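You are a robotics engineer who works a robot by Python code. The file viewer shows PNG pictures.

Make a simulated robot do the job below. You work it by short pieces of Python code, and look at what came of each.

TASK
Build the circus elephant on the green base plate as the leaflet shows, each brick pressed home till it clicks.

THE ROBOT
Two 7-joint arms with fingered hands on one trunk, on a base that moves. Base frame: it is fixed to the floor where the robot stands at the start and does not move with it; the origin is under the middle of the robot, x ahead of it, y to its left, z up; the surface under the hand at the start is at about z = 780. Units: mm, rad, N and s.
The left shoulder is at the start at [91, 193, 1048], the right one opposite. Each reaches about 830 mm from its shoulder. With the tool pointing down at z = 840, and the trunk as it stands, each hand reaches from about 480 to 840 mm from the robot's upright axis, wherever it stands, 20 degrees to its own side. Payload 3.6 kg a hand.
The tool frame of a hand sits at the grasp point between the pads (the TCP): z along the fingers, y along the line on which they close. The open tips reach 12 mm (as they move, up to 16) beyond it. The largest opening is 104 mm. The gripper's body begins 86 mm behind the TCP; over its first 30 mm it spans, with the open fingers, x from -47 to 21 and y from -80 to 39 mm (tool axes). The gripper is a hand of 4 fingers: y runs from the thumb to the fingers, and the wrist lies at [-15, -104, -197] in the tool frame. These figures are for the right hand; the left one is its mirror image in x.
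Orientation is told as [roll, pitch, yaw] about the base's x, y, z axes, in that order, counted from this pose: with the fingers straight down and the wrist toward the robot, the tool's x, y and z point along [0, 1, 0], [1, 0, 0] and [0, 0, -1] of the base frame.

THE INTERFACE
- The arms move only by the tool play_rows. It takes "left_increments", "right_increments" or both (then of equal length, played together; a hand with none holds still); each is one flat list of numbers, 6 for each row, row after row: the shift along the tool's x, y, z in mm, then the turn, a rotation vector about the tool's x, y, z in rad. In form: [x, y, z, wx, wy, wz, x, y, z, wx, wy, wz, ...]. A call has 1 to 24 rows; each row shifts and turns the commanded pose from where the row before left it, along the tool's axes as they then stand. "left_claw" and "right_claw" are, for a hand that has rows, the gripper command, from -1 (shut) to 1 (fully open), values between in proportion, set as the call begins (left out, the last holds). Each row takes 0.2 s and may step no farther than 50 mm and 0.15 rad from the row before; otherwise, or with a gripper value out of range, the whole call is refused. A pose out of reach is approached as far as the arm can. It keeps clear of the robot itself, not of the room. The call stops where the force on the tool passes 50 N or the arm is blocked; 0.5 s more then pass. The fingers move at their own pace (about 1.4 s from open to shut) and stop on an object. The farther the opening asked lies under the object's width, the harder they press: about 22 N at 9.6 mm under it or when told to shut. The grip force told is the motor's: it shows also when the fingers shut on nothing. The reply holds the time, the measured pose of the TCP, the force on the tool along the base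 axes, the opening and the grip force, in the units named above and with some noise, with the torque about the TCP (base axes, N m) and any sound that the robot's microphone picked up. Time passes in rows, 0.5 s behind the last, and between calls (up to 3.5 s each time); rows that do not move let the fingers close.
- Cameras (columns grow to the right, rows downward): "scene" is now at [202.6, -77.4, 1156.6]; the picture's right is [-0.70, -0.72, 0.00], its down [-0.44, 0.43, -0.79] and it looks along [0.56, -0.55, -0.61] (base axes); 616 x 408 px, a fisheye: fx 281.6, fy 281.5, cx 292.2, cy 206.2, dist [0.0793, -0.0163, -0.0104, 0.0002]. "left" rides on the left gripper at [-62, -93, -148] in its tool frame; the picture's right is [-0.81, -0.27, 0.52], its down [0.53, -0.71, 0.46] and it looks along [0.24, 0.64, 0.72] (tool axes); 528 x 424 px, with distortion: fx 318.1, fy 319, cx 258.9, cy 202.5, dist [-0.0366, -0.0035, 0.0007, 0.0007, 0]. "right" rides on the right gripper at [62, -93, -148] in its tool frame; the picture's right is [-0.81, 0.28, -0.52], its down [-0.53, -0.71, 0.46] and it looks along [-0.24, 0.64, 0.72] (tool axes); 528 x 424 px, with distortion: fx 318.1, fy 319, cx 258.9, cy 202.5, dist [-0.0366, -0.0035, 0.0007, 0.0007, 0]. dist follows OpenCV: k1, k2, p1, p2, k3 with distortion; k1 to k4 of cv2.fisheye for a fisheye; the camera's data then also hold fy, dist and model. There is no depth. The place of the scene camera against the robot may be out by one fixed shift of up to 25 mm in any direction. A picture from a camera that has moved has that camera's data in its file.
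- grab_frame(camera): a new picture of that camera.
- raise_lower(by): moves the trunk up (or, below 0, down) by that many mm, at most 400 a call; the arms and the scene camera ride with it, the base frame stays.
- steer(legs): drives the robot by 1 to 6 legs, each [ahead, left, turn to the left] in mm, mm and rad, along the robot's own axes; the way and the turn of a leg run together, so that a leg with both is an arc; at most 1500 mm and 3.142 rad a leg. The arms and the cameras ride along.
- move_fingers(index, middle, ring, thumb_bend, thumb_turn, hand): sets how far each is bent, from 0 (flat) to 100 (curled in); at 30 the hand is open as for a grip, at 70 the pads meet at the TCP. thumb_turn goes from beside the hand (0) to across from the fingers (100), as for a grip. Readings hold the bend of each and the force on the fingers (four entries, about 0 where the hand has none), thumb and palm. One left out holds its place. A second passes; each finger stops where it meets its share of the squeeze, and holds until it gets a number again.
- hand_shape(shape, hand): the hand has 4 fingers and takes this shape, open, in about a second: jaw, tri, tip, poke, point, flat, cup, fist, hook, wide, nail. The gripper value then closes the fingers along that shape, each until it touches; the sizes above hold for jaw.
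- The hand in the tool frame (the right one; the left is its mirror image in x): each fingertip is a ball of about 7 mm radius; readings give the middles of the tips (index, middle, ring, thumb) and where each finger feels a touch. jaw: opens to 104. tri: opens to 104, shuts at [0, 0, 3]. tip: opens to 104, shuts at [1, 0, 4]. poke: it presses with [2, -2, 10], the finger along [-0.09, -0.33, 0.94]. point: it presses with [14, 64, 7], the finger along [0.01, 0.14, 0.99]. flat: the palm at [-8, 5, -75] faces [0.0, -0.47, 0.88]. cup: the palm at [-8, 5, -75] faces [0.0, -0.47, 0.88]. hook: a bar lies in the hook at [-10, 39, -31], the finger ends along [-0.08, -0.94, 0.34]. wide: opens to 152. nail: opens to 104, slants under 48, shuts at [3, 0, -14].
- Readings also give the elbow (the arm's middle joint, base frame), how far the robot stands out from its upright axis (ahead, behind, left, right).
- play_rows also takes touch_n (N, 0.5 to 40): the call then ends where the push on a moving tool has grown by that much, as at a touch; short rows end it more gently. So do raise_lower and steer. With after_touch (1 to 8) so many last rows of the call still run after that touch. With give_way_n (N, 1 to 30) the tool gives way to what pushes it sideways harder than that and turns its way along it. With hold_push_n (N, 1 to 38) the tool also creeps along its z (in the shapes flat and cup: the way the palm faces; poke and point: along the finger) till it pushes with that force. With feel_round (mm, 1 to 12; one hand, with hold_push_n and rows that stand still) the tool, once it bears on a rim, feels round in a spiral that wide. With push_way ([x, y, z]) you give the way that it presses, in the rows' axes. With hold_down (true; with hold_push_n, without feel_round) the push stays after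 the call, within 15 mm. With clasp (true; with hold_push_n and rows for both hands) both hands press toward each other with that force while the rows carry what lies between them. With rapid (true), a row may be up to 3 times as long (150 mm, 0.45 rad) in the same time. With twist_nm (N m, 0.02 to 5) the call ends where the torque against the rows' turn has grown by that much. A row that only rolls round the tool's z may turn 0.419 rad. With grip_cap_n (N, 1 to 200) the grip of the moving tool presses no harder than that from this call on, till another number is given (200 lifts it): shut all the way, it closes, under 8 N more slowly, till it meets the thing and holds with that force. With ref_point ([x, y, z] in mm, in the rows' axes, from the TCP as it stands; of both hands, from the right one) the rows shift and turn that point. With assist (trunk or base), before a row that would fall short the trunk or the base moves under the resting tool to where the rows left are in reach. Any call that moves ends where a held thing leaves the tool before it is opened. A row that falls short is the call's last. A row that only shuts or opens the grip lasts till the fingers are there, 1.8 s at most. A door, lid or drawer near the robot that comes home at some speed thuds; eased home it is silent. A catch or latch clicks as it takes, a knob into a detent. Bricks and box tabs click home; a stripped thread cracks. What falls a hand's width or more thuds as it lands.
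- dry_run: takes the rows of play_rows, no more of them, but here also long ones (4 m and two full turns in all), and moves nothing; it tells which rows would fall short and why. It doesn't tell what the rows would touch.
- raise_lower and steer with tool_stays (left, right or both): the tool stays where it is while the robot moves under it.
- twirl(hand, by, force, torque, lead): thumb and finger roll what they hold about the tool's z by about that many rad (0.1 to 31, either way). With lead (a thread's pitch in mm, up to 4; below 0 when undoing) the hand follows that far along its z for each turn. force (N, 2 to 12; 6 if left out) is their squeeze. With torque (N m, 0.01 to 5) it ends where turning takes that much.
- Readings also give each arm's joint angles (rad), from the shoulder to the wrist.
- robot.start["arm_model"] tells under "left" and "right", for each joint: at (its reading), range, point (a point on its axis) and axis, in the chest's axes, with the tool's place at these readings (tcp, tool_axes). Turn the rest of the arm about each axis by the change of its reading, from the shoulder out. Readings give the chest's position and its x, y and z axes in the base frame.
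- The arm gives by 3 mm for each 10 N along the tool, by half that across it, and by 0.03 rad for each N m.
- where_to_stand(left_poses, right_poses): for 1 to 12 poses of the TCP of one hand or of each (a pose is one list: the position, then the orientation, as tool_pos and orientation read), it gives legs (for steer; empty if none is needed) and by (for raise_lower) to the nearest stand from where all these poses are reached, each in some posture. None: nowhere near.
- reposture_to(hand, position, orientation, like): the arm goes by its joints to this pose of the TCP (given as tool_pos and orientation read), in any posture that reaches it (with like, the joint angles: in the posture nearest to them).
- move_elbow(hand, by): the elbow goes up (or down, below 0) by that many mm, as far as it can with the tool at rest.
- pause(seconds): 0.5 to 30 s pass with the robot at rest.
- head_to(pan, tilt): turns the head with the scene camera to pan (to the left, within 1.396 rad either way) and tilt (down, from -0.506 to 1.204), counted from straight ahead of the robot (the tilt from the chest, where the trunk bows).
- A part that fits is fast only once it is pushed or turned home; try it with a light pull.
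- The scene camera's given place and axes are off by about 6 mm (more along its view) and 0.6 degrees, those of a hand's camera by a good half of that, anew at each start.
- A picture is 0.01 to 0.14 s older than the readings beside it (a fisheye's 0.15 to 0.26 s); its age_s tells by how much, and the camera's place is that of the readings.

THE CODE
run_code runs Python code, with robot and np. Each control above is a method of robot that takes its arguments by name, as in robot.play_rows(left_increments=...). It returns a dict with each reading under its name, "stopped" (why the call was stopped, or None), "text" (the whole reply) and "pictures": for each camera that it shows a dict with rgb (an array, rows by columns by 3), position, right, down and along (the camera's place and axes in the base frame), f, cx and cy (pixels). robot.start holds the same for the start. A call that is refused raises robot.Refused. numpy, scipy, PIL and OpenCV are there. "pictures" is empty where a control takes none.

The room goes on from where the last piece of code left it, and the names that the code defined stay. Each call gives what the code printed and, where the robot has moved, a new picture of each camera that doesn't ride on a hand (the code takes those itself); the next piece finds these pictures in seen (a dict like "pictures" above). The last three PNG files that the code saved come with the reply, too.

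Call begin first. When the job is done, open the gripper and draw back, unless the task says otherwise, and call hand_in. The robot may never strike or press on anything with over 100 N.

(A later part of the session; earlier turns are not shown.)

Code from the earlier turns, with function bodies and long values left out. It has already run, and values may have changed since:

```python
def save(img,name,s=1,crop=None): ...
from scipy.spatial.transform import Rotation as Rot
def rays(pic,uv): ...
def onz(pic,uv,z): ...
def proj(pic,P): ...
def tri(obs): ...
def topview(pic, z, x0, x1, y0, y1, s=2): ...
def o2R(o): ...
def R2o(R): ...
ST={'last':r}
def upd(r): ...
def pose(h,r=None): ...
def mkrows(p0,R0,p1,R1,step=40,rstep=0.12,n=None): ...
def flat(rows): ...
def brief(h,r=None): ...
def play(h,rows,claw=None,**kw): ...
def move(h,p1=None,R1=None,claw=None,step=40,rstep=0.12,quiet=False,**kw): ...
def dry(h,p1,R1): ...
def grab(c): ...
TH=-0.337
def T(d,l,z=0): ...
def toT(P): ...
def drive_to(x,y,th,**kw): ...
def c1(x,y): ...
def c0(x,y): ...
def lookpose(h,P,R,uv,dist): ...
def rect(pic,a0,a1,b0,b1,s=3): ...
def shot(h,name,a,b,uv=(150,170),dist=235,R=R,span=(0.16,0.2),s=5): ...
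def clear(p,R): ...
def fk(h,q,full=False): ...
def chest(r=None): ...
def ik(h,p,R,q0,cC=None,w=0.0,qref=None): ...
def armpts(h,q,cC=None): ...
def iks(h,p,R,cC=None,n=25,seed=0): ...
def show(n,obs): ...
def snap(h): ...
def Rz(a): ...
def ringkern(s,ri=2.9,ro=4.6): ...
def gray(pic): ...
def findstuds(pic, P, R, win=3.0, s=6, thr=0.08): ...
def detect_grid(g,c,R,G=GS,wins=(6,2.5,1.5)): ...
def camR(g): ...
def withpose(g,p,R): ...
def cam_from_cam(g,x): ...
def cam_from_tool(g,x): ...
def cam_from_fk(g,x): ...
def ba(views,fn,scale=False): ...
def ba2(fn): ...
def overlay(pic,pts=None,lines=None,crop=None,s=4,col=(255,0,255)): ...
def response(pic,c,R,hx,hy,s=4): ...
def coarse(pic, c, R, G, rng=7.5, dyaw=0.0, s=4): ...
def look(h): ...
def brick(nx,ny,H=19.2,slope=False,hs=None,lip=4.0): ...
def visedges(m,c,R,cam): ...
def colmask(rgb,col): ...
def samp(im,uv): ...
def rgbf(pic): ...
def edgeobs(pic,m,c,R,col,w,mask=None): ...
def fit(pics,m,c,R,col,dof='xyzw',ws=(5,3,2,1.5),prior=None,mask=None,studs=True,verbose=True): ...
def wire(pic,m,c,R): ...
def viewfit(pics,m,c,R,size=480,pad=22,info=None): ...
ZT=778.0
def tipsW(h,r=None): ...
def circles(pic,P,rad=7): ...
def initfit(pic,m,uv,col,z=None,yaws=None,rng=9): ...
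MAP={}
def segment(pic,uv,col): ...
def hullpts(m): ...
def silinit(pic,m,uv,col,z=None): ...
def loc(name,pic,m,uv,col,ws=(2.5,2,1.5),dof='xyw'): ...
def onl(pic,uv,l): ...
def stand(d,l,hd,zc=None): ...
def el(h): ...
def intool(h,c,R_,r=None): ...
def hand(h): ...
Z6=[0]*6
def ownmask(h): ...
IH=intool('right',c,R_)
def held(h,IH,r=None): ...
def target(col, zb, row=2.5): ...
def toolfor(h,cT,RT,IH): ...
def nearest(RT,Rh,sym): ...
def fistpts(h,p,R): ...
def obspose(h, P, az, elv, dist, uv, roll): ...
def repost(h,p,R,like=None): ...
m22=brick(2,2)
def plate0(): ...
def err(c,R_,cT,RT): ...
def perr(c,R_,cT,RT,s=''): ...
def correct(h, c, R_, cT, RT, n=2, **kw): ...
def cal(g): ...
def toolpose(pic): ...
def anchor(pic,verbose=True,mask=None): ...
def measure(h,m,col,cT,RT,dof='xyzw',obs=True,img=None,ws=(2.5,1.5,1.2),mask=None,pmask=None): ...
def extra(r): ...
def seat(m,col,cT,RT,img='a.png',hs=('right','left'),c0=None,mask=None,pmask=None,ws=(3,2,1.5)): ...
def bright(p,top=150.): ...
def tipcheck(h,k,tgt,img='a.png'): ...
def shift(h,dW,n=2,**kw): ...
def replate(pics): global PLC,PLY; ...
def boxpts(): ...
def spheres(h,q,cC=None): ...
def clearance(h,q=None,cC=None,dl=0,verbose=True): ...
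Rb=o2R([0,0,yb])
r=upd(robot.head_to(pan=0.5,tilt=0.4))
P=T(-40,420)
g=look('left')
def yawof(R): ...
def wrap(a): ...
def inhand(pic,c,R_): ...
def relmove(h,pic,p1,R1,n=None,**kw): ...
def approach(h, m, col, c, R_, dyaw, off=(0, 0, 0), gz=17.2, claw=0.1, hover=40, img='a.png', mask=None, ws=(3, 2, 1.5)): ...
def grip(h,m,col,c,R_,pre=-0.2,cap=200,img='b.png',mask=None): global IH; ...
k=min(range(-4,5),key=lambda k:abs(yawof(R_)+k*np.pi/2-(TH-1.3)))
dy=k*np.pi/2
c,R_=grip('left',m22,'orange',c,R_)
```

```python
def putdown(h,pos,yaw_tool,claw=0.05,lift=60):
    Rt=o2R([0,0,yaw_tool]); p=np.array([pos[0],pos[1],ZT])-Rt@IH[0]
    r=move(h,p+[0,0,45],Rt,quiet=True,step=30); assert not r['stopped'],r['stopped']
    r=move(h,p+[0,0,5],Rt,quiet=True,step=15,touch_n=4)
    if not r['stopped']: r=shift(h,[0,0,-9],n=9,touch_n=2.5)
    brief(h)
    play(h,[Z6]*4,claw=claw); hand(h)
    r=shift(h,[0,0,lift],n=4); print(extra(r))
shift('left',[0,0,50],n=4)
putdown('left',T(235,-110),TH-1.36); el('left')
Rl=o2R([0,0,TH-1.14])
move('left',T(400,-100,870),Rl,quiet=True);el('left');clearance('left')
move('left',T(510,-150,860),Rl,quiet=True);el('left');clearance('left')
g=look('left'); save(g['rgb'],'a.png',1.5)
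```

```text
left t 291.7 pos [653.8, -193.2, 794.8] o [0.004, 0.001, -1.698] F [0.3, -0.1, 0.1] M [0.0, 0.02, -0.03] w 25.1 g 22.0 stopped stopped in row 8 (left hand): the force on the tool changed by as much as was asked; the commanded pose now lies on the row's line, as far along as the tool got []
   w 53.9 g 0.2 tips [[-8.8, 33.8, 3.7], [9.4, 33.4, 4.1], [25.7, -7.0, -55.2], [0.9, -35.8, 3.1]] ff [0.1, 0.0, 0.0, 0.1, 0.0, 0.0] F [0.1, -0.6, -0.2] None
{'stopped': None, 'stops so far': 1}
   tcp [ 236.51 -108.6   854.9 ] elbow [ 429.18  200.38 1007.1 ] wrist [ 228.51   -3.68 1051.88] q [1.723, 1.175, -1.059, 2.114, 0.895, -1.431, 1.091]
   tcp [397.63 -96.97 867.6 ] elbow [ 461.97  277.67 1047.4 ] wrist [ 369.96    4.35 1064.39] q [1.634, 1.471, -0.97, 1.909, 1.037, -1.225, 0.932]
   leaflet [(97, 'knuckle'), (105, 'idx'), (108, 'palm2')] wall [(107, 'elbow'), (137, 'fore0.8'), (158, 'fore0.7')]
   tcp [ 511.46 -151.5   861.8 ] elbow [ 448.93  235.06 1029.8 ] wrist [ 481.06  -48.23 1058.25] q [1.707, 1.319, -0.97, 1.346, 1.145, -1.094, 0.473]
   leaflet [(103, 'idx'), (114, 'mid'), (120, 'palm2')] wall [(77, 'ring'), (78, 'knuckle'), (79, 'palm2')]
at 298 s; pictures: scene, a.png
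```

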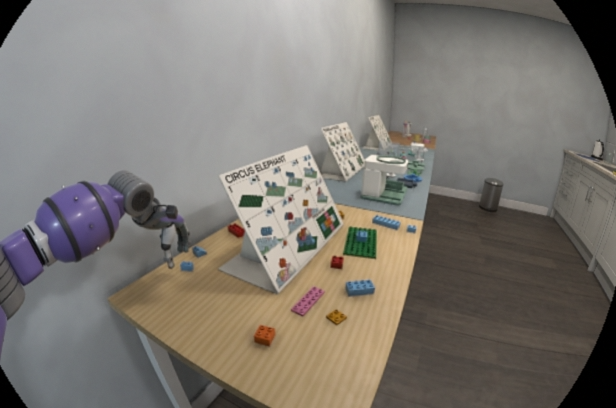

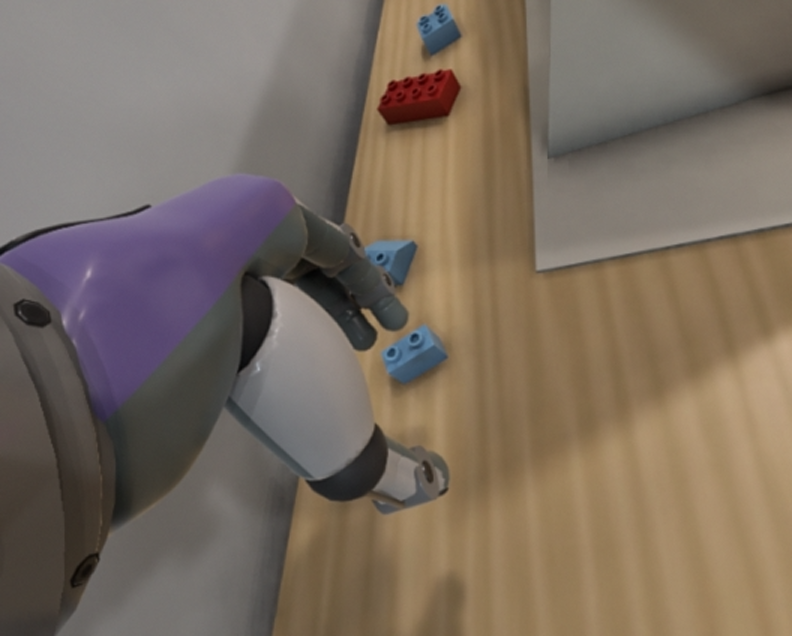

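```python
m12=brick(1,2); msl=brick(2,2,slope=True)
ims=[]; c=MAP['b12'][0]; c,R_,info=fit([g],m12,c,Rz(MAP['b12'][1]),'blue',dof='xyw',ws=(6,4,2.5,1.5)); print(toT(c))
for n,uv in dict(sup=(366,105),base=(358,181),base2=(350,0)).items(): print(n,toT(onz(g,[uv],781)[0]))
print('sup edge',onl(g,(367,0),-327))
k=min(range(-2,3),key=lambda k:abs(yawof(R_)+k*np.pi-(TH-1.2))); dy=k*np.pi; print(yawof(R_)+dy-TH)
c,R_=approach('left',m12,'blue',c,R_,dy,claw=-0.33,hover=45); el('left'); clearance('left')
c,R_=grip('left',m12,'blue',c,R_,pre=-0.5)
```

```text
fit [ 915.02 -383.56  778.  ] rpy [0.0, 0.0, 1.67] [96] [2] med 0.14 sd [0.11 0.09 0.18]
[ 545.02 -200.63  778.  ]
sup [ 459.15 -326.86  781.  ]
base [ 472.29 -243.38  781.  ]
base2 [ 463.81 -515.4   781.  ]
sup edge [ 431.86 -327.    877.63]
-1.1343470401859173
fit [ 916.04 -383.24  778.  ] rpy [0.0, 0.0, 1.674] [66] [2] med 0.14 sd [0.12 0.08 0.16]
fit [ 915.82 -383.49  778.  ] rpy [0.0, 0.0, 1.667] [73] [2] med 0.17 sd [0.11 0.08 0.15]
fit [ 915.67 -383.57  778.  ] rpy [0.0, 0.0, 1.672] [70] [1] med 0.12 sd [0.1  0.1  0.16]
  in tool [ 0.22 -0.19 17.65] yaw err 0.003 None [-0.5, -0.2, 0.0]
   tcp [ 544.56 -199.99  796.2 ] elbow [ 416.25  175.3  1001.2 ] wrist [513.77 -98.35 991.91] q [1.747, 1.08, -1.026, 0.885, 1.173, -0.927, 0.234]
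   leaflet [(70, 'idx'), (84, 'tht'), (87, 'mid')] wall [(43, 'ring'), (45, 'knuckle'), (46, 'palm2')]
   w 13.1 g 4.7 tips [[-8.9, 12.7, 3.7], [8.1, 12.1, 4.1], [25.2, -6.8, -56.3], [-0.4, -14.9, 3.8]] ff [1.2, 1.9, 0.0, 0.0, 3.3, 0.0] F [-0.2, 0.8, 0.2] None
   w 11.5 g 21.7 tips [[-9.4, 13.4, 3.7], [8.1, 12.1, 4.1], [25.0, -5.6, -62.4], [-1.2, -13.1, 1.9]] ff [10.3, 10.2, 0.1, 0.0, 20.6, 0.0] F [0.8, -0.6, 0.4] None
fit [ 915.68 -384.9   778.  ] rpy [0.0, 0.0, 1.747] [56] [1] med 0.12 sd [0.1  0.12 0.19]
  IH [ 0.02  1.16 17.69] [-3.14  0.01 -1.65] [[-9.4, 9.6, 2.7], [9.0, 6.9, 3.9], None, [0.9, -8.1, 2.5]]
at 307 s; pictures: scene, a.png, b.png
```

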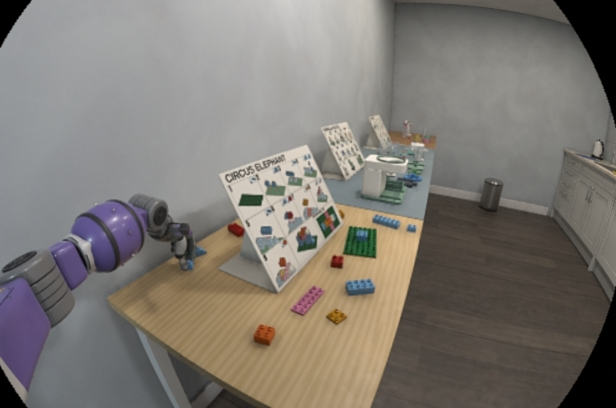

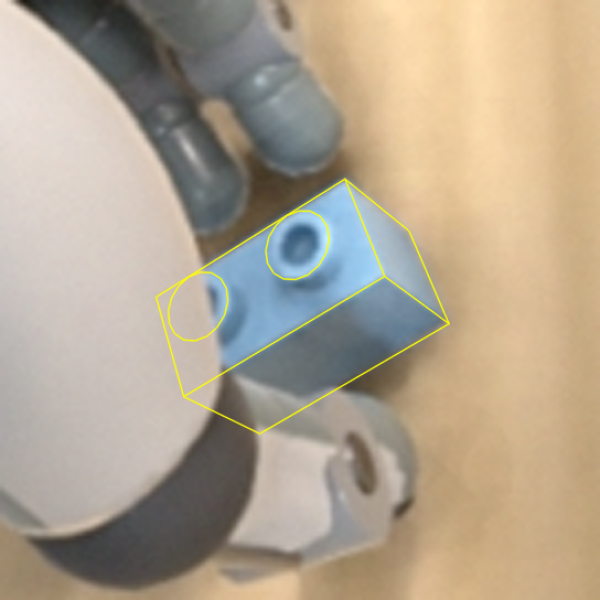

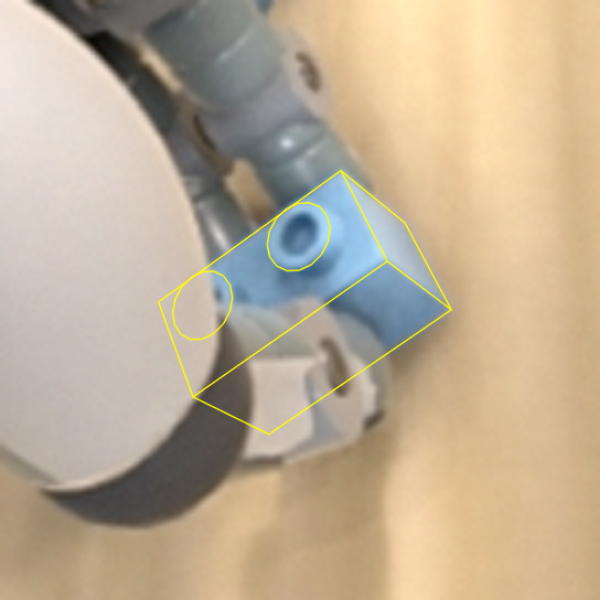

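```python
shift('left',[0,0,50],n=4)
move('left',T(480,-120,860),quiet=True)
move('left',T(240,-110,860),o2R([0,0,TH-1.44]),quiet=True)
putdown('left',T(140,-115),TH-1.44,claw=-0.2); el('left')
play('left',[Z6]*2,claw=0.05)
move('left',T(380,-80,870),quiet=True);el('left')
P=T(15,345); drive_to(P[0],P[1],TH-np.pi/2); el('left'); clearance('left')
cs_=MAP['slopeB'][0]; ys=MAP['slopeB'][1]
for roll in(0.3,-0.3):
    Rs=o2R([0,0,ys])@Rot.from_rotvec([0,roll,0]).as_matrix()
    q,e=ik('left',cs_+[0,0,17],Rs,np.array(ST['last']['left_joint angles']),w=0.2); print(roll,e,q,toT(armpts('left',q)[0][3])); clearance('left',q)
```

```text
left t 316.9 pos [561.5, -169.1, 795.2] o [-0.001, 0.0, -1.781] F [-0.2, 0.2, 0.9] M [-0.02, -0.01, 0.01] w 9.7 g 21.7 stopped stopped in row 9 (left hand): the force on the tool changed by as much as was asked; the commanded pose now lies on the row's line, as far along as the tool got []
   w 41.4 g 0.1 tips [[-9.1, 28.0, 3.7], [9.1, 28.0, 4.1], [25.2, -7.2, -56.0], [-0.2, -29.3, 3.9]] ff [0.1, 0.0, 0.0, 0.1, 0.1, 0.1] F [-0.1, 0.1, 0.4] None
{'stopped': None, 'stops so far': 1}
   tcp [ 141.66 -112.49  855.8 ] elbow [385.77 135.58 985.2 ] wrist [ 143.86   -7.88 1052.36] q [1.759, 0.92, -1.086, 2.131, 0.819, -1.59, 1.176]
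   tcp [377.11 -82.55 870.8 ] elbow [ 462.96  302.07 1057.4 ] wrist [ 380.11   23.73 1068.21] q [1.604, 1.555, -0.955, 1.953, 1.227, -1.058, 0.613]
[601.3, 307.7, -1.913] None
   tcp [ 434.91 -158.62  871.5 ] elbow [ 519.97  223.72 1057.6 ] wrist [ 434.54  -53.48 1069.03] q [1.604, 1.553, -0.955, 1.955, 1.223, -1.061, 0.614]
   leaflet [(54, 'knuckle'), (56, 'palm2'), (71, 'idx')] wall [(48, 'elbow'), (78, 'fore0.8'), (98, 'fore0.7')]
0.3 0.001104921713107718 [ 1.65  1.13 -0.94  1.01  1.41 -0.87 -0.62] [480.4  115.11 995.39]
   leaflet [(71, 'idx'), (83, 'knuckle'), (89, 'mid')] wall [(31, 'wrist'), (32, 'flange'), (37, 'palm1')]
-0.3 34.950999536433415 [ 1.92  0.87 -0.92  0.19  1.79 -1.25 -1.01] [ 430.89   39.96 1019.73]
   leaflet [(64, 'idx'), (79, 'mid'), (84, 'tht')] wall [(-42, 'wrist'), (-22, 'flange'), (0, 'palm1')]
at 325 s; pictures: scene
```

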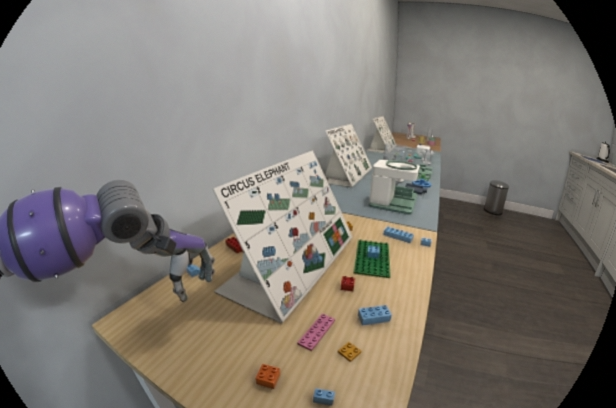

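```python
def safe_move(h,p1,R1,step=25,minc=12,**kw):
    p0,R0_=pose(h); p1=np.array(p1,float); n=max(1,int(np.ceil(max(np.linalg.norm(p1-p0)/step,np.linalg.norm(Rot.from_matrix(R0_.T@R1).as_rotvec())/0.15))))
    rows=mkrows(p0,R0_,p1,R1,n=n); rv=Rot.from_matrix(R0_.T@R1).as_rotvec()
    for i,row in enumerate(rows):
        q,e=ik(h,p0+(p1-p0)*(i+1)/n,R0_@Rot.from_rotvec(rv*(i+1)/n).as_matrix(),np.array(ST['last'][h+'_joint angles']),w=0.3)
        a,w=clearance(h,q,verbose=False)
        if min(a,w)<minc or e>3: print('HALT before step',i,'of',n,a,w,e); clearance(h,q); return False
        r=play(h,[[x/2 for x in row]]*2,**kw)
        if r['stopped']: print(r['stopped']); return False
    el(h); clearance(h); return True
RL=Rot.from_rotvec([0,0.28,0]).as_matrix(); Rs=o2R([0,0,ys])@RL
safe_move('left',T(540,-180,860),Rs) and safe_move('left',T(565,-262,840),Rs)
g=look('left'); c,R_,info=fit([g],msl,cs_,Rz(ys),'blue',dof='xyw',ws=(6,4,2.5,1.5),mask=ownmask('left')); print(toT(c))
save(overlay(g,None,wire(g,msl,c,R_),s=2),'a.png')
```

```text
tcp [ 537.78 -182.44  861.3 ] elbow [ 521.31  219.31 1051.6 ] wrist [ 528.13  -70.5  1056.35] q [1.562, 1.536, -0.942, 1.611, 1.447, -0.894, -0.283]
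   leaflet [(88, 'idx'), (99, 'mid'), (102, 'palm2')] wall [(49, 'elbow'), (51, 'fore0.4'), (56, 'fore0.3')]
   tcp [ 565.66 -264.75  842.  ] elbow [ 490.16  129.46 1011.2 ] wrist [ 556.85 -151.22 1036.24] q [1.681, 1.196, -0.89, 1.134, 1.381, -0.99, -0.536]
   leaflet [(85, 'idx'), (97, 'knuckle'), (101, 'mid')] wall [(37, 'wrist'), (39, 'flange'), (44, 'fore0.3')]
fit [ 916.21 -465.77  778.  ] rpy [0.0, 0.0, -2.202] [89] [1] med 0.13 sd [0.09 0.11 0.12]
[ 573.32 -277.83  778.  ]
at 333 s; pictures: scene, a.png
```

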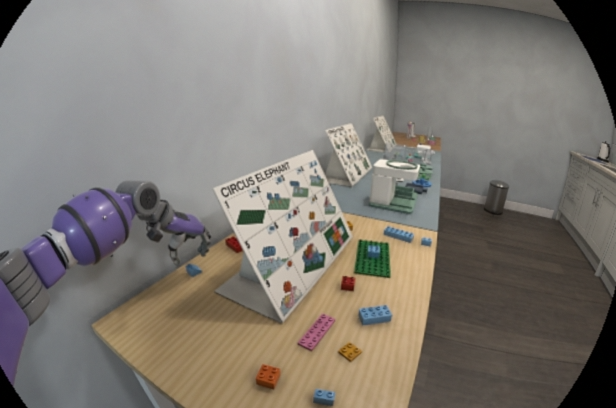

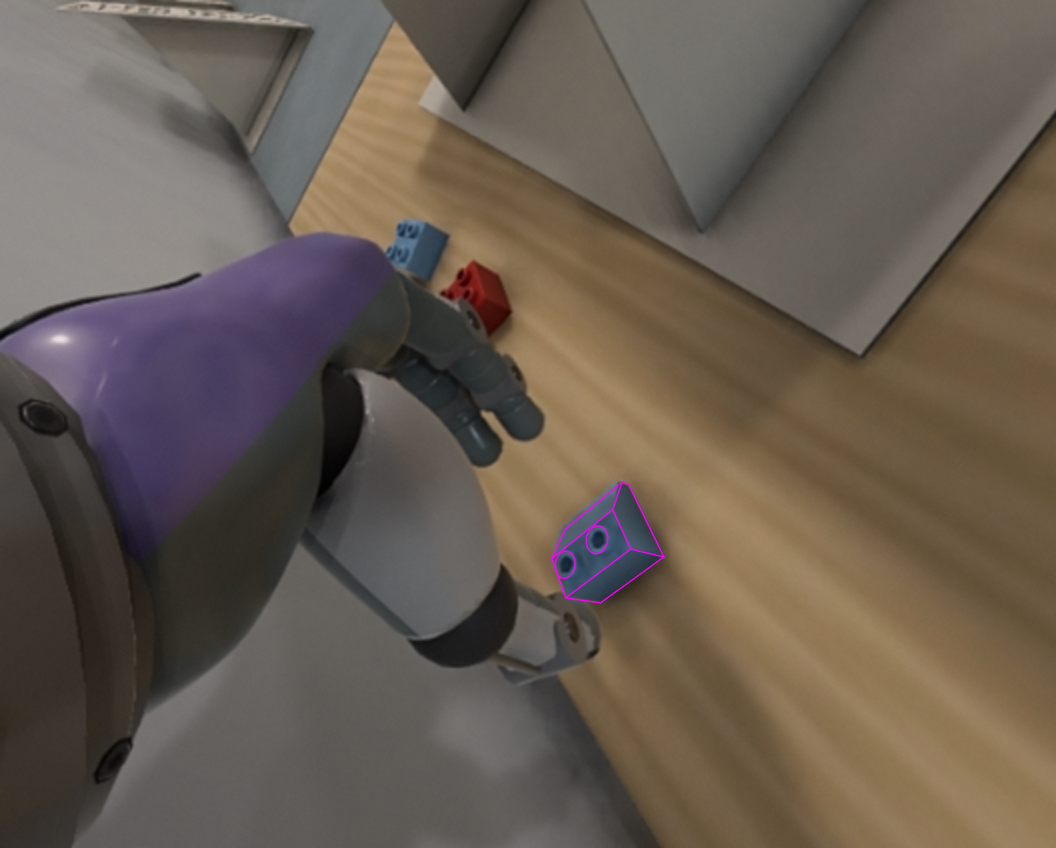

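```python
ys=yawof(R_); Rs=o2R([0,0,ys])@RL; pg=c+R_@[-3,0,0]+[0,0,17]
ok=safe_move('left',pg+[0,0,28],Rs,step=20) and safe_move('left',pg+[0,0,3],Rs,step=13,touch_n=3)
g=look('left'); c,R_,info=fit([g],msl,c,R_,'blue',dof='xyw',ws=(4,2.5,1.5),mask=ownmask('left'))
pg=c+R_@[-3,0,0]+[0,0,16.5]
r=relmove('left',g,pg,o2R([0,0,yawof(R_)])@RL,n=2,touch_n=3); brief('left')
play('left',[Z6]*2,claw=-0.2); r=play('left',[Z6],claw=-1,grip_cap_n=4); hand('left'); print(r.get('left_touch'))
g=look('left'); c,R_,info=fit([g],msl,c,R_,'blue',dof='xyw',ws=(4,2.5,1.5),mask=ownmask('left')); IH=inhand(g,c,R_); print(IH[0])
save(viewfit([bright(g)],msl,c,R_,size=600,pad=35),'a.png')
```

```text
tcp [ 573.8  -273.77  820.9 ] elbow [ 485.13  115.4  1000.3 ] wrist [ 564.38 -160.93 1015.73] q [1.672, 1.141, -0.887, 1.03, 1.391, -0.956, -0.609]
   leaflet [(79, 'idx'), (96, 'mid'), (96, 'knuckle')] wall [(30, 'wrist'), (32, 'flange'), (37, 'palm1')]
   tcp [ 575.21 -273.27  798.6 ] elbow [481.65 115.67 997.8 ] wrist [ 568.22 -161.6   993.01] q [1.667, 1.134, -0.948, 0.997, 1.44, -0.895, -0.642]
   leaflet [(73, 'idx'), (87, 'knuckle'), (90, 'mid')] wall [(26, 'wrist'), (28, 'flange'), (34, 'palm1')]
fit [ 917.24 -465.74  778.  ] rpy [0.0, 0.0, -2.201] [84] [2] med 0.07 sd [0.08 0.09 0.09]
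left t 337.1 pos [918.3, -462.9, 795.3] o [0.279, -0.002, -2.2] F [0.6, -0.1, 1.8] M [-0.05, 0.03, 0.01] w 54.0 g 0.0 stopped None []
   w 25.4 g 3.9 tips [[-9.5, 22.8, 3.5], [8.8, 20.3, 3.8], [25.0, -6.2, -60.2], [0.5, -20.4, 2.9]] ff [3.7, 3.0, 0.1, 0.0, 4.6, 0.0] F [-0.5, -0.3, 3.5] None
[[-11.3, 20.2, 9.2], [5.9, 17.2, 10.7], None, [-0.3, -13.4, 3.2]]
fit [ 916.87 -466.4   778.  ] rpy [0.0, 0.0, -2.243] [58] [1] med 0.15 sd [0.16 0.14 0.19]
[-3.89  3.78 16.83]
at 341 s; pictures: scene, a.png
```

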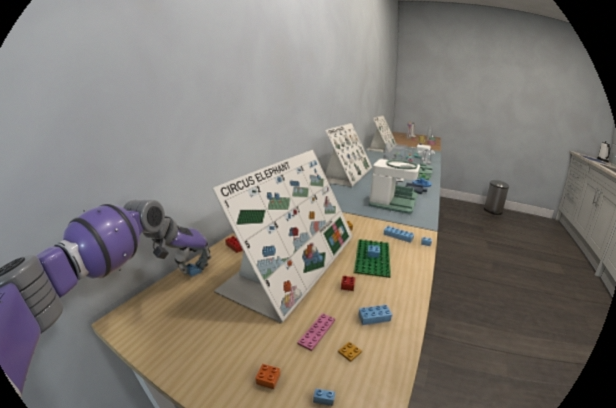

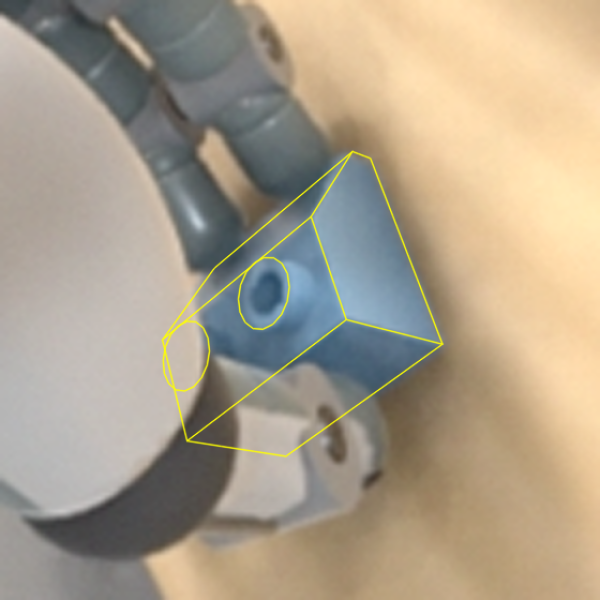

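```python
shift('left',[0,0,1.3]); hand('left')
d=T(500,-170)-T(573,-277)
r=shift('left',d,n=22); hand('left'); el('left'); clearance('left'); print(extra(r))
g=look('left'); ch,Rh=toolpose(g); c=ch+Rh@IH[0]; R_=Rz(yawof(Rh@IH[1])); print(c); c[2]=ZT
c,R_,info=fit([g],msl,c,R_,'blue',dof='xyw',ws=(5,4,2.5,1.5),mask=ownmask('left')); print(inhand(g,c,R_)[0],toT(c))
save(viewfit([bright(g)],msl,c,R_,size=600,pad=35),'a.png')
```

```text
w 25.0 g 3.1 tips [[-9.5, 22.8, 3.5], [8.4, 19.6, 4.0], [24.3, -6.6, -62.2], [-0.6, -19.9, 2.4]] ff [1.9, 2.4, 0.0, 0.1, 4.0, 0.0] F [0.5, 0.2, 1.0] None
   w 25.8 g 3.2 tips [[-8.5, 20.6, 3.4], [8.4, 19.6, 4.0], [24.2, -5.6, -61.0], [-0.7, -21.9, 2.9]] ff [1.1, 2.4, 0.0, 0.0, 3.6, 0.0] F [0.4, 1.4, 0.8] None
   tcp [ 501.57 -166.2   797.5 ] elbow [ 519.73  229.56 1050.9 ] wrist [493.76 -53.1  990.91] q [1.4, 1.571, -1.004, 1.768, 1.264, -0.7, -0.038]
   leaflet [(41, 'idx'), (43, 'mid'), (61, 'knuckle')] wall [(46, 'elbow'), (67, 'fore0.8'), (71, 'fore0.4')]
{'stopped': None, 'stops so far': 1}
[ 884.19 -340.8   779.32]
fit [ 884.04 -341.96  778.  ] rpy [0.0, 0.0, -2.249] [70] [0] med 0.10 sd [0.14 0.11 0.15]
[-3.72  4.82 18.26] [ 502.03 -171.62  778.  ]
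at 347 s; pictures: scene, a.png
```

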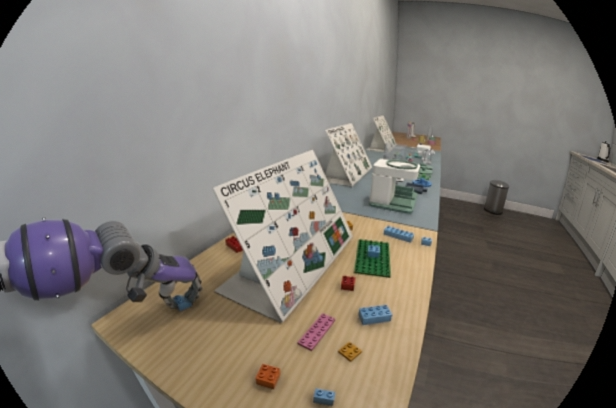

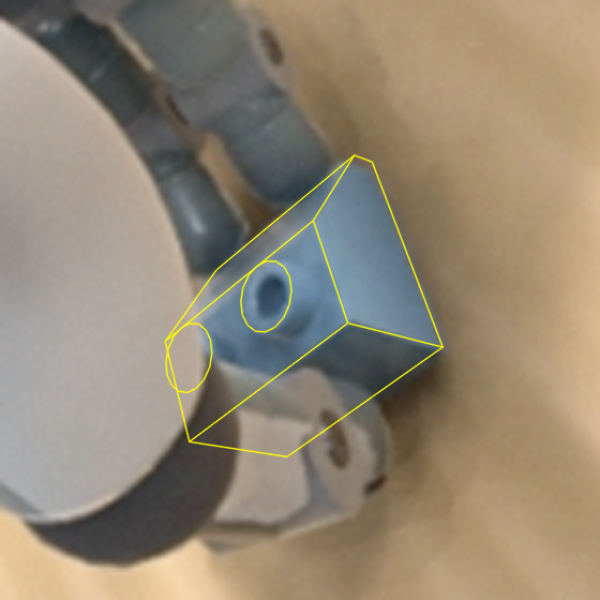

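```python
p_,Rt=pose('left'); p1=T(400,-125,p_[2]); R1=Rz(-0.55)@Rt
dry('left',p1,R1)
r=play('left',mkrows(p_,Rt,p1,R1,n=24)); hand('left'); el('left'); clearance('left'); print(extra(r))
shift('left',[0,0,-1.0]); play('left',[Z6]*4,claw=0.1,grip_cap_n=200); shift('left',[0,0,50],n=4)
g=look('left'); ims=[]; u=proj(g,p1*[1,1,0]+[0,0,ZT+10])[0]
c,R_=loc('slopeB',g,msl,u,'blue'); save(overlay(g,None,wire(g,msl,c,R_),s=2),'a.png')
Rs2=o2R([0,0,yawof(R_)+np.pi/2]); dry('left',c+[0,0,50],Rs2)
```

```text
every row is in reach
left fingertips at the last pose, as now bent (base frame): [[781.0, -265.0, 791.0], [789.0, -279.0, 794.0], [812.0, -269.0, 862.0], [823.0, -257.0, 793.0]]
   w 23.8 g 4.0 tips [[-7.8, 22.5, 4.0], [9.2, 17.3, 4.2], [25.0, -5.4, -62.8], [0.5, -20.3, 3.0]] ff [2.4, 2.9, 0.0, 0.1, 4.3, 0.0] F [2.6, -1.9, 4.2] None
   tcp [ 401.44 -126.9   797.5 ] elbow [ 522.81  244.95 1067.8 ] wrist [452.29 -25.48 992.43] q [1.358, 1.646, -1.009, 1.981, 1.656, -0.623, -0.656]
   leaflet [(73, 'knuckle'), (87, 'palm2'), (89, 'ring')] wall [(45, 'elbow'), (73, 'fore0.8'), (90, 'fore0.7')]
{'stopped': None, 'stops so far': 1}
slopeB [ 801.79 -271.53  778.  ] [ 401.11 -132.35  778.  ] yaw -2.603 relTH -2.266 [114] [2] 0.12 sil 0.78
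every row is in reach
left fingertips at the last pose, as now bent (base frame): [[813.0, -309.0, 824.0], [827.0, -299.0, 824.0], [820.0, -255.0, 884.0], [783.0, -241.0, 825.0]]
at 357 s; pictures: scene, a.png
```

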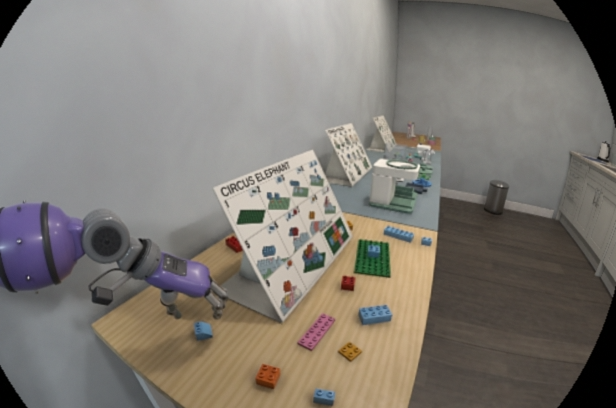

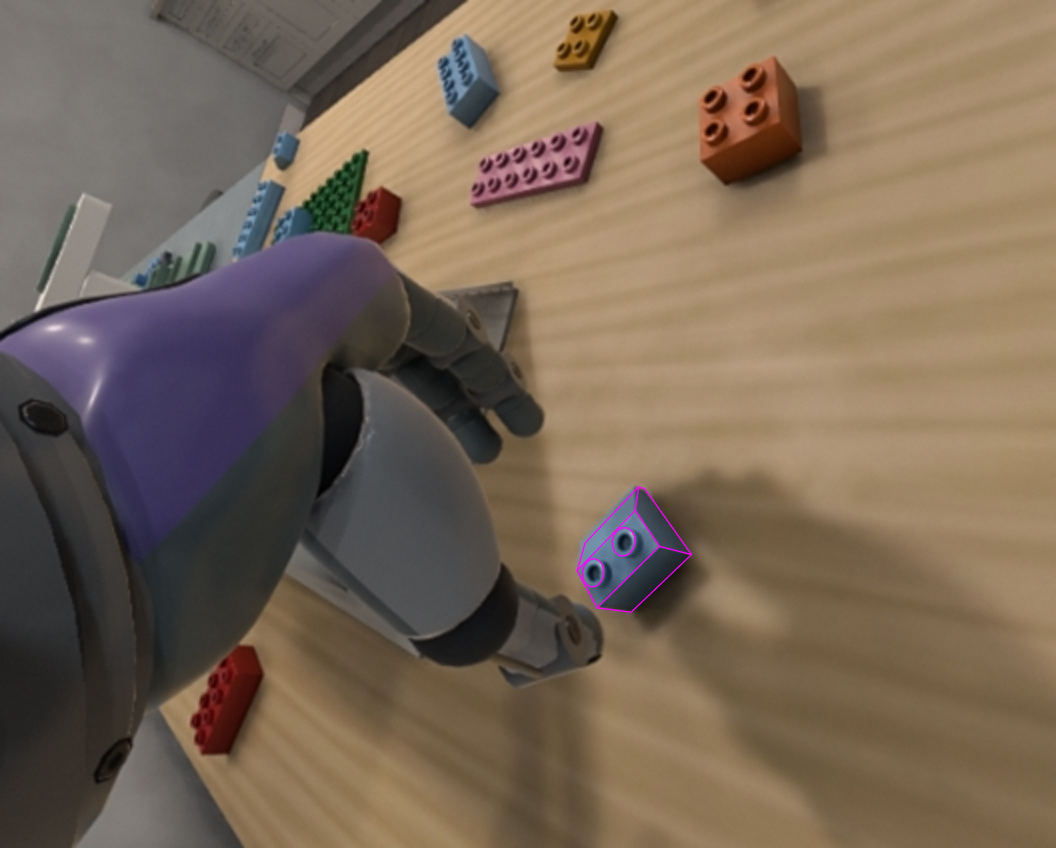

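```python
move('left',c+[0,0,60],Rs2); el('left'); clearance('left')
c,R_=approach('left',msl,'blue',c,R_,np.pi/2,off=(-4.5,0,0),gz=16.5)
c,R_=grip('left',msl,'blue',c,R_)
shift('left',[0,0,50],n=5); hand('left')
g=look('left'); ch,Rh=toolpose(g); c6,R6,info=fit([g],msl,ch+Rh@IH[0],Rh@IH[1],'blue',dof='xyzuvw',ws=(3,2,1.5),mask=ownmask('left')); print(inhand(g,c6,R6)[0])
```

```text
left t 360.6 pos [801.3, -272.8, 837.3] o [0.002, -0.001, -1.034] F [-0.5, 0.1, 0.4] M [-0.02, -0.01, -0.01] w 57.5 g 0.1 stopped None []
   tcp [ 401.07 -133.7   837.3 ] elbow [ 506.99  173.08 1009.7 ] wrist [ 330.42  -55.   1034.87] q [1.463, 1.333, -0.857, 2.155, 0.798, -1.684, 1.564]
   leaflet [(81, 'palm2'), (88, 'knuckle'), (100, 'idx')] wall [(61, 'elbow'), (104, 'fore0.8'), (138, 'fore0.7')]
fit [ 803.38 -272.26  778.  ] rpy [0.0, 0.0, -2.59] [69] [1] med 0.25 sd [0.14 0.1  0.21]
fit [ 803.28 -272.44  778.  ] rpy [0.0, 0.0, -2.589] [70] [2] med 0.22 sd [0.1  0.09 0.17]
fit [ 803.15 -271.87  778.  ] rpy [0.0, 0.0, -2.585] [61] [2] med 0.17 sd [0.09 0.08 0.18]
  in tool [-5.2   0.26 17.48] yaw err 0.002 None [0.0, 0.7, 0.3]
   w 29.6 g 5.4 tips [[-8.9, 20.8, 4.1], [9.3, 21.4, 4.7], [25.2, -7.2, -54.8], [-0.3, -24.0, 3.2]] ff [0.5, 0.5, 0.1, 0.0, 0.8, 0.0] F [0.8, 0.7, -0.2] None
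   w 24.4 g 21.4 tips [[-9.3, 19.2, 4.1], [9.1, 19.6, 3.6], [25.1, -5.9, -63.5], [0.5, -20.9, 3.1]] ff [10.1, 10.7, 0.1, 0.1, 20.4, 0.1] F [-0.2, 0.4, 1.0] None
fit [ 803.11 -272.49  778.  ] rpy [0.0, 0.0, -2.541] [67] [2] med 0.21 sd [0.12 0.09 0.21]
  IH [-5.14  1.2  17.46] [-3.14 -0.01  3.1 ] [[-8.0, 15.4, 4.2], [9.0, 15.0, 3.9], None, [0.0, -16.0, 2.4]]
   w 24.0 g 21.7 tips [[-8.0, 19.9, 4.3], [9.1, 19.6, 3.6], [24.9, -4.4, -64.5], [0.5, -20.9, 3.1]] ff [10.3, 10.8, 0.0, 0.0, 21.3, 0.1] F [0.0, -0.3, 0.4] None
fit [ 804.93 -271.64  825.61] rpy [-0.006, -0.01, -2.569] [71] [2] med 0.09 sd [0.39 0.31 0.68 0.18 0.18 0.16]
[-4.9   1.98 19.06]
at 370 s; pictures: scene, a.png, b.png
```

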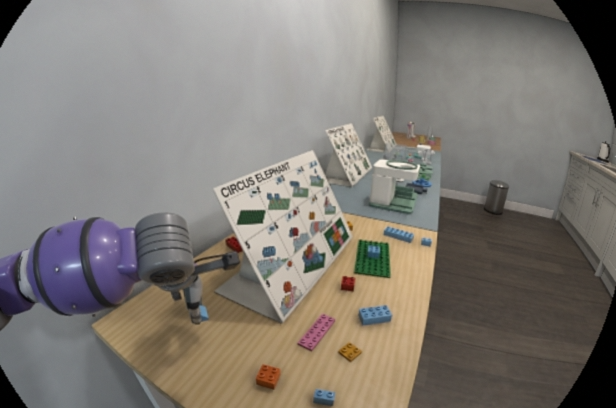

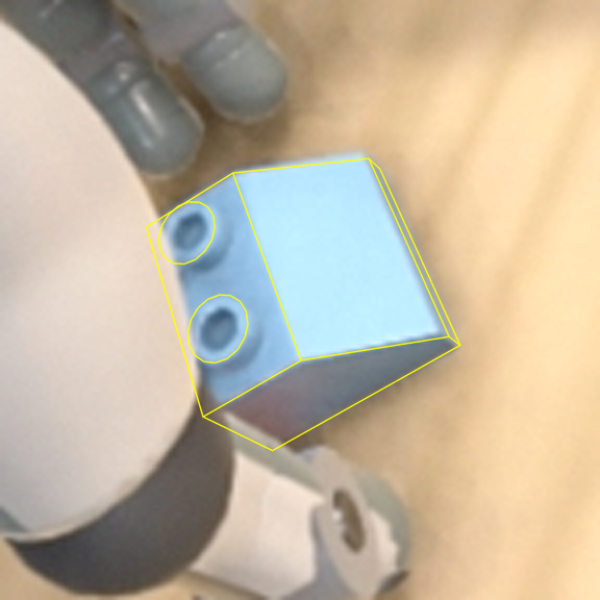

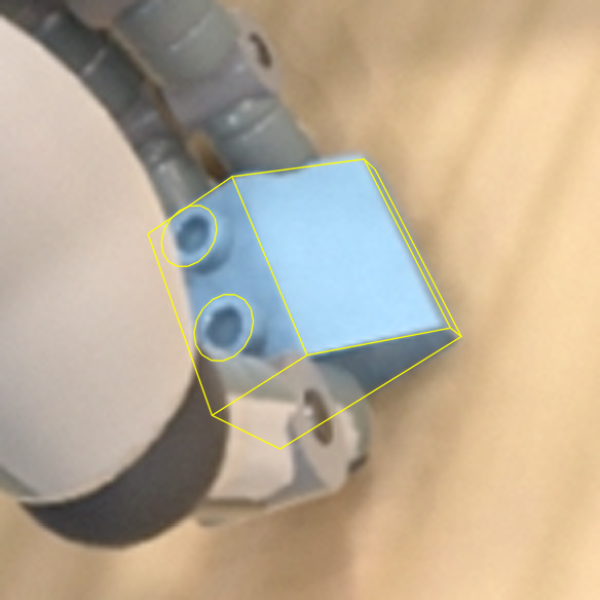

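```python
shift('left',[0,0,25])
P=T(-150,380); drive_to(P[0],P[1],TH-np.pi/2)
dry('left',T(55,-165,850),o2R([0,0,TH-2.45]))
move('left',T(120,-140,870),o2R([0,0,TH-1.6]),quiet=True)
putdown('left',T(55,-170),TH-2.45); el('left')
g=look('left'); save(g['rgb'],'a.png',1.5)
```

```text
[448.1, 396.7, -1.913] None
every row is in reach
left fingertips at the last pose, as now bent (base frame): [[443.0, -187.0, 845.0], [449.0, -203.0, 845.0], [477.0, -210.0, 915.0], [484.0, -181.0, 846.0]]
left t 383.1 pos [464.5, -197.5, 795.0] o [0.0, -0.001, -2.787] F [-0.8, -0.3, 0.9] M [0.02, 0.0, -0.02] w 23.9 g 21.8 stopped stopped in row 9 (left hand): the force on the tool changed by as much as was asked; the commanded pose now lies on the row's line, as far along as the tool got []
   w 55.1 g 0.0 tips [[-9.0, 33.9, 4.0], [8.8, 33.8, 3.7], [25.2, -7.7, -54.6], [0.3, -36.5, 3.3]] ff [0.0, 0.0, 0.0, 0.1, 0.1, 0.0] F [0.1, 0.3, -0.5] None
{'stopped': None, 'stops so far': 1}
   tcp [  58.28 -171.48  853.2 ] elbow [290.5  123.82 971.3 ] wrist [ 147.38 -116.55 1051.46] q [1.595, 1.002, -0.82, 1.791, 1.471, -1.234, -0.248]
at 387 s; pictures: scene, a.png
```

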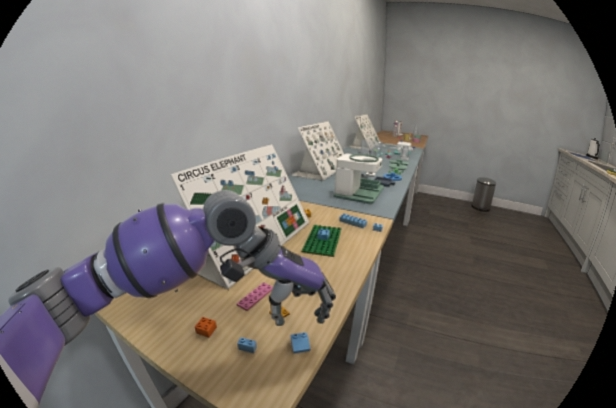

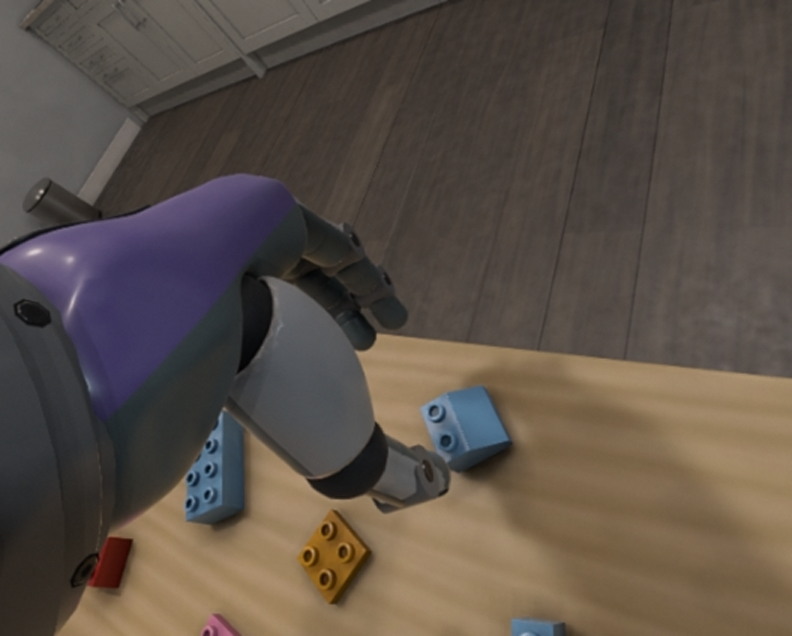

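```python
move('left',T(200,-100,880),o2R([0,0,TH-1.6]),quiet=True,claw=0.0)
move('left',T(380,-110,860),Rb,quiet=True);el('left')
P=T(-20,400); drive_to(P[0],P[1],TH-np.pi/2); el('left'); clearance('left')
ok=safe_move('left',T(548,-150,845),Rb) and safe_move('left',T(550,-232,842),Rb)
def base_T(): 
    x=ST['last']['robot x, y, heading']; return np.r_[toT([x[0],x[1],0])[:2],x[2]-TH]
for dl in(-272,-300,-322):
    if not ok: break
    r=upd(robot.steer(legs=[[0,55,0]],tool_stays='left')); print(base_T(),r['stopped']); el('left'); a,w=clearance('left')
    ok=(not r['stopped']) and min(a,w)>10 and safe_move('left',T(550,dl,842),Rb)
g=look('left'); save(g['rgb'],'a.png',1.5)
```

```text
tcp [ 381.66 -109.14  861.2 ] elbow [ 351.73  283.55 1085.3 ] wrist [ 371.04   -4.32 1059.05] q [1.299, 1.682, -0.784, 1.679, 1.429, -0.859, 0.37]
[578.0, 365.3, -1.902] None
   tcp [518.6  -86.59 860.9 ] elbow [ 482.34  306.64 1082.5 ] wrist [ 505.56   17.16 1059.91] q [1.299, 1.682, -0.782, 1.682, 1.424, -0.86, 0.374]
   leaflet [(143, 'idx'), (152, 'mid'), (163, 'palm2')] wall [(73, 'ring'), (74, 'palm2'), (78, 'knuckle')]
   tcp [ 548.12 -149.68  845.8 ] elbow [ 475.43  237.14 1016.7 ] wrist [ 535.69  -45.79 1043.45] q [1.415, 1.36, -0.679, 1.325, 1.306, -1.031, 0.148]
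   leaflet [(105, 'idx'), (118, 'mid'), (136, 'knuckle')] wall [(44, 'ring'), (45, 'palm2'), (49, 'knuckle')]
   tcp [ 549.41 -231.98  842.6 ] elbow [ 424.37  136.71 1002.6 ] wrist [ 537.83 -128.12 1040.69] q [1.73, 1.0, -0.7, 0.845, 1.112, -1.115, -0.075]
   leaflet [(76, 'cam'), (91, 'tht'), (91, 'idx')] wall [(42, 'ring'), (43, 'palm2'), (48, 'knuckle')]
[ 35.13 398.74  -1.57] None
   tcp [ 549.38 -231.89  842.7 ] elbow [490.31 153.24 991.1 ] wrist [ 535.94 -128.09 1039.53] q [1.63, 1.045, -0.705, 1.134, 1.047, -1.154, 0.188]
   leaflet [(75, 'cam'), (89, 'tht'), (90, 'idx')] wall [(42, 'ring'), (43, 'palm2'), (48, 'knuckle')]
   tcp [ 548.55 -271.28  842.2 ] elbow [457.25 106.06 996.9 ] wrist [ 538.38 -167.87 1039.83] q [1.778, 0.878, -0.724, 0.841, 0.998, -1.131, 0.042]
   leaflet [(44, 'cam'), (79, 'tht'), (79, 'wrist')] wall [(41, 'ring'), (42, 'palm2'), (47, 'knuckle')]
[ 86.31 398.13  -1.56] None
   tcp [ 548.11 -273.02  840.7 ] elbow [515.15 114.69 980.  ] wrist [ 537.76 -166.72 1037.69] q [1.702, 0.894, -0.735, 1.086, 0.93, -1.189, 0.262]
   leaflet [(45, 'cam'), (77, 'tht'), (79, 'wrist')] wall [(41, 'ring'), (43, 'palm2'), (47, 'knuckle')]
   tcp [ 550.63 -299.26  841.5 ] elbow [490.4   88.85 991.9 ] wrist [ 538.72 -195.64 1039.11] q [1.794, 0.785, -0.747, 0.878, 0.906, -1.154, 0.168]
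   leaflet [(28, 'cam'), (66, 'wrist'), (79, 'tht')] wall [(41, 'ring'), (42, 'palm2'), (47, 'knuckle')]
[145.23 402.35  -1.57] None
   tcp [ 551.15 -300.46  840.9 ] elbow [547.21  88.52 979.2 ] wrist [ 540.74 -193.19 1037.16] q [1.738, 0.777, -0.761, 1.08, 0.827, -1.215, 0.361]
   leaflet [(32, 'cam'), (69, 'wrist'), (80, 'tht')] wall [(24, 'elbow'), (34, 'fore0.4'), (38, 'ring')]
   tcp [ 548.65 -320.83  843.2 ] elbow [520.78  67.49 990.  ] wrist [ 538.78 -216.2  1039.22] q [1.81, 0.691, -0.77, 0.908, 0.815, -1.18, 0.286]
   leaflet [(25, 'cam'), (60, 'wrist'), (80, 'tht')] wall [(40, 'ring'), (41, 'palm2'), (44, 'fore0.4')]
at 408 s; pictures: scene, a.png
```

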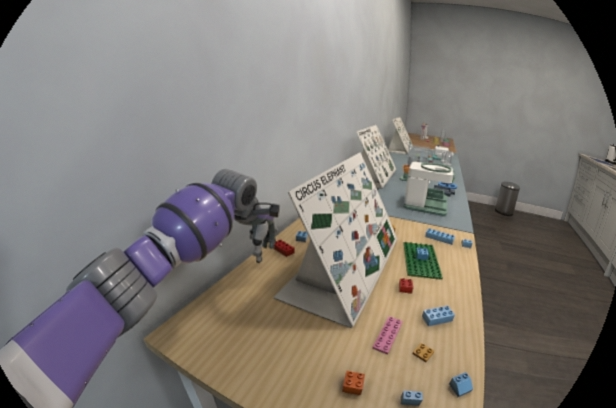

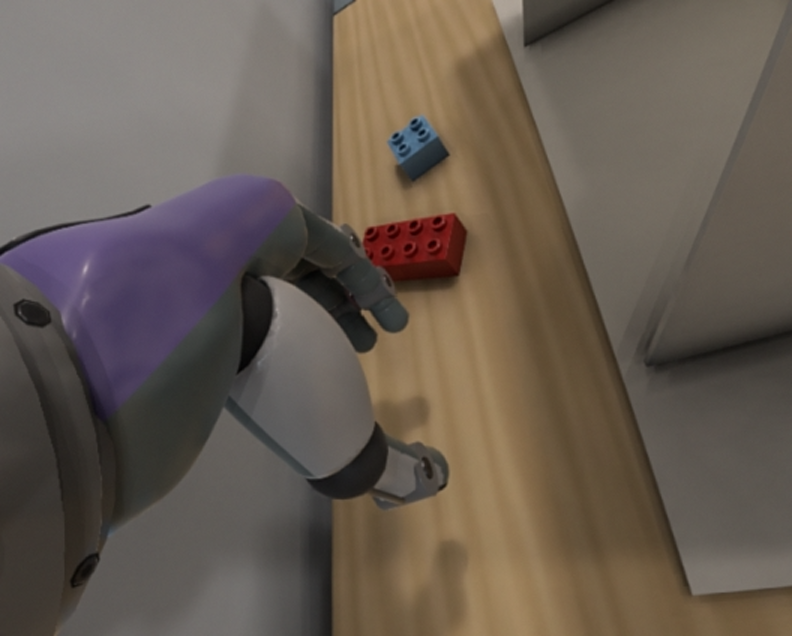

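```python
safe_move('left',T(554,-322,836),Rb)
for dl in(-50,-100,-150,-200): clearance('left',dl=dl)
def creep(dists):
    for dd in dists:
        a,w=clearance('left',dl=-dd,verbose=False)
        if min(a,w)<12: print('HALT',a,w); return False
        H=ST['last']['robot x, y, heading'][2]-(TH-np.pi/2)
        r=upd(robot.steer(legs=[[float(dd*np.cos(H)),float(-dd*np.sin(H)),0]],touch_n=4)); print(base_T(),r['stopped'],r['left_wrist_force']); el('left'); clearance('left')
        if r['stopped']: return False
    return True
ok=creep([50,50])
g=look('left'); save(g['rgb'],'a.png',1.5)
```

```text
tcp [ 554.76 -321.34  834.5 ] elbow [519.72  66.28 988.2 ] wrist [ 543.25 -217.22 1032.12] q [1.805, 0.686, -0.768, 0.88, 0.819, -1.157, 0.267]
   leaflet [(32, 'cam'), (65, 'wrist'), (79, 'tht')] wall [(36, 'ring'), (37, 'palm2'), (42, 'knuckle')]
   leaflet [(33, 'cam'), (60, 'fore0.3'), (64, 'wrist')] wall [(36, 'ring'), (37, 'palm2'), (42, 'knuckle')]
   leaflet [(34, 'cam'), (46, 'fore0.4'), (46, 'fore0.3')] wall [(36, 'ring'), (37, 'palm2'), (42, 'knuckle')]
   leaflet [(35, 'cam'), (40, 'fore0.4'), (45, 'fore0.5')] wall [(36, 'ring'), (37, 'palm2'), (42, 'knuckle')]
   leaflet [(36, 'cam'), (41, 'fore0.4'), (45, 'fore0.5')] wall [(36, 'ring'), (37, 'palm2'), (42, 'knuckle')]
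[141.76 345.4   -1.56] None [0.3, -0.6, -0.2]
   tcp [ 555.16 -372.7   835.9 ] elbow [519.17  17.34 982.7 ] wrist [ 543.16 -268.12 1031.25] q [1.805, 0.686, -0.768, 0.88, 0.817, -1.157, 0.267]
   leaflet [(34, 'cam'), (60, 'fore0.3'), (64, 'wrist')] wall [(36, 'ring'), (37, 'palm2'), (42, 'knuckle')]
[144.35 295.98  -1.56] None [-0.4, -1.1, 0.8]
   tcp [ 554.79 -422.73  835.1 ] elbow [520.72 -32.45 987.6 ] wrist [ 543.04 -318.18 1031.85] q [1.805, 0.686, -0.768, 0.88, 0.817, -1.157, 0.267]
   leaflet [(34, 'cam'), (45, 'fore0.4'), (46, 'fore0.3')] wall [(36, 'ring'), (37, 'palm2'), (42, 'knuckle')]
at 413 s; pictures: scene, a.png
```

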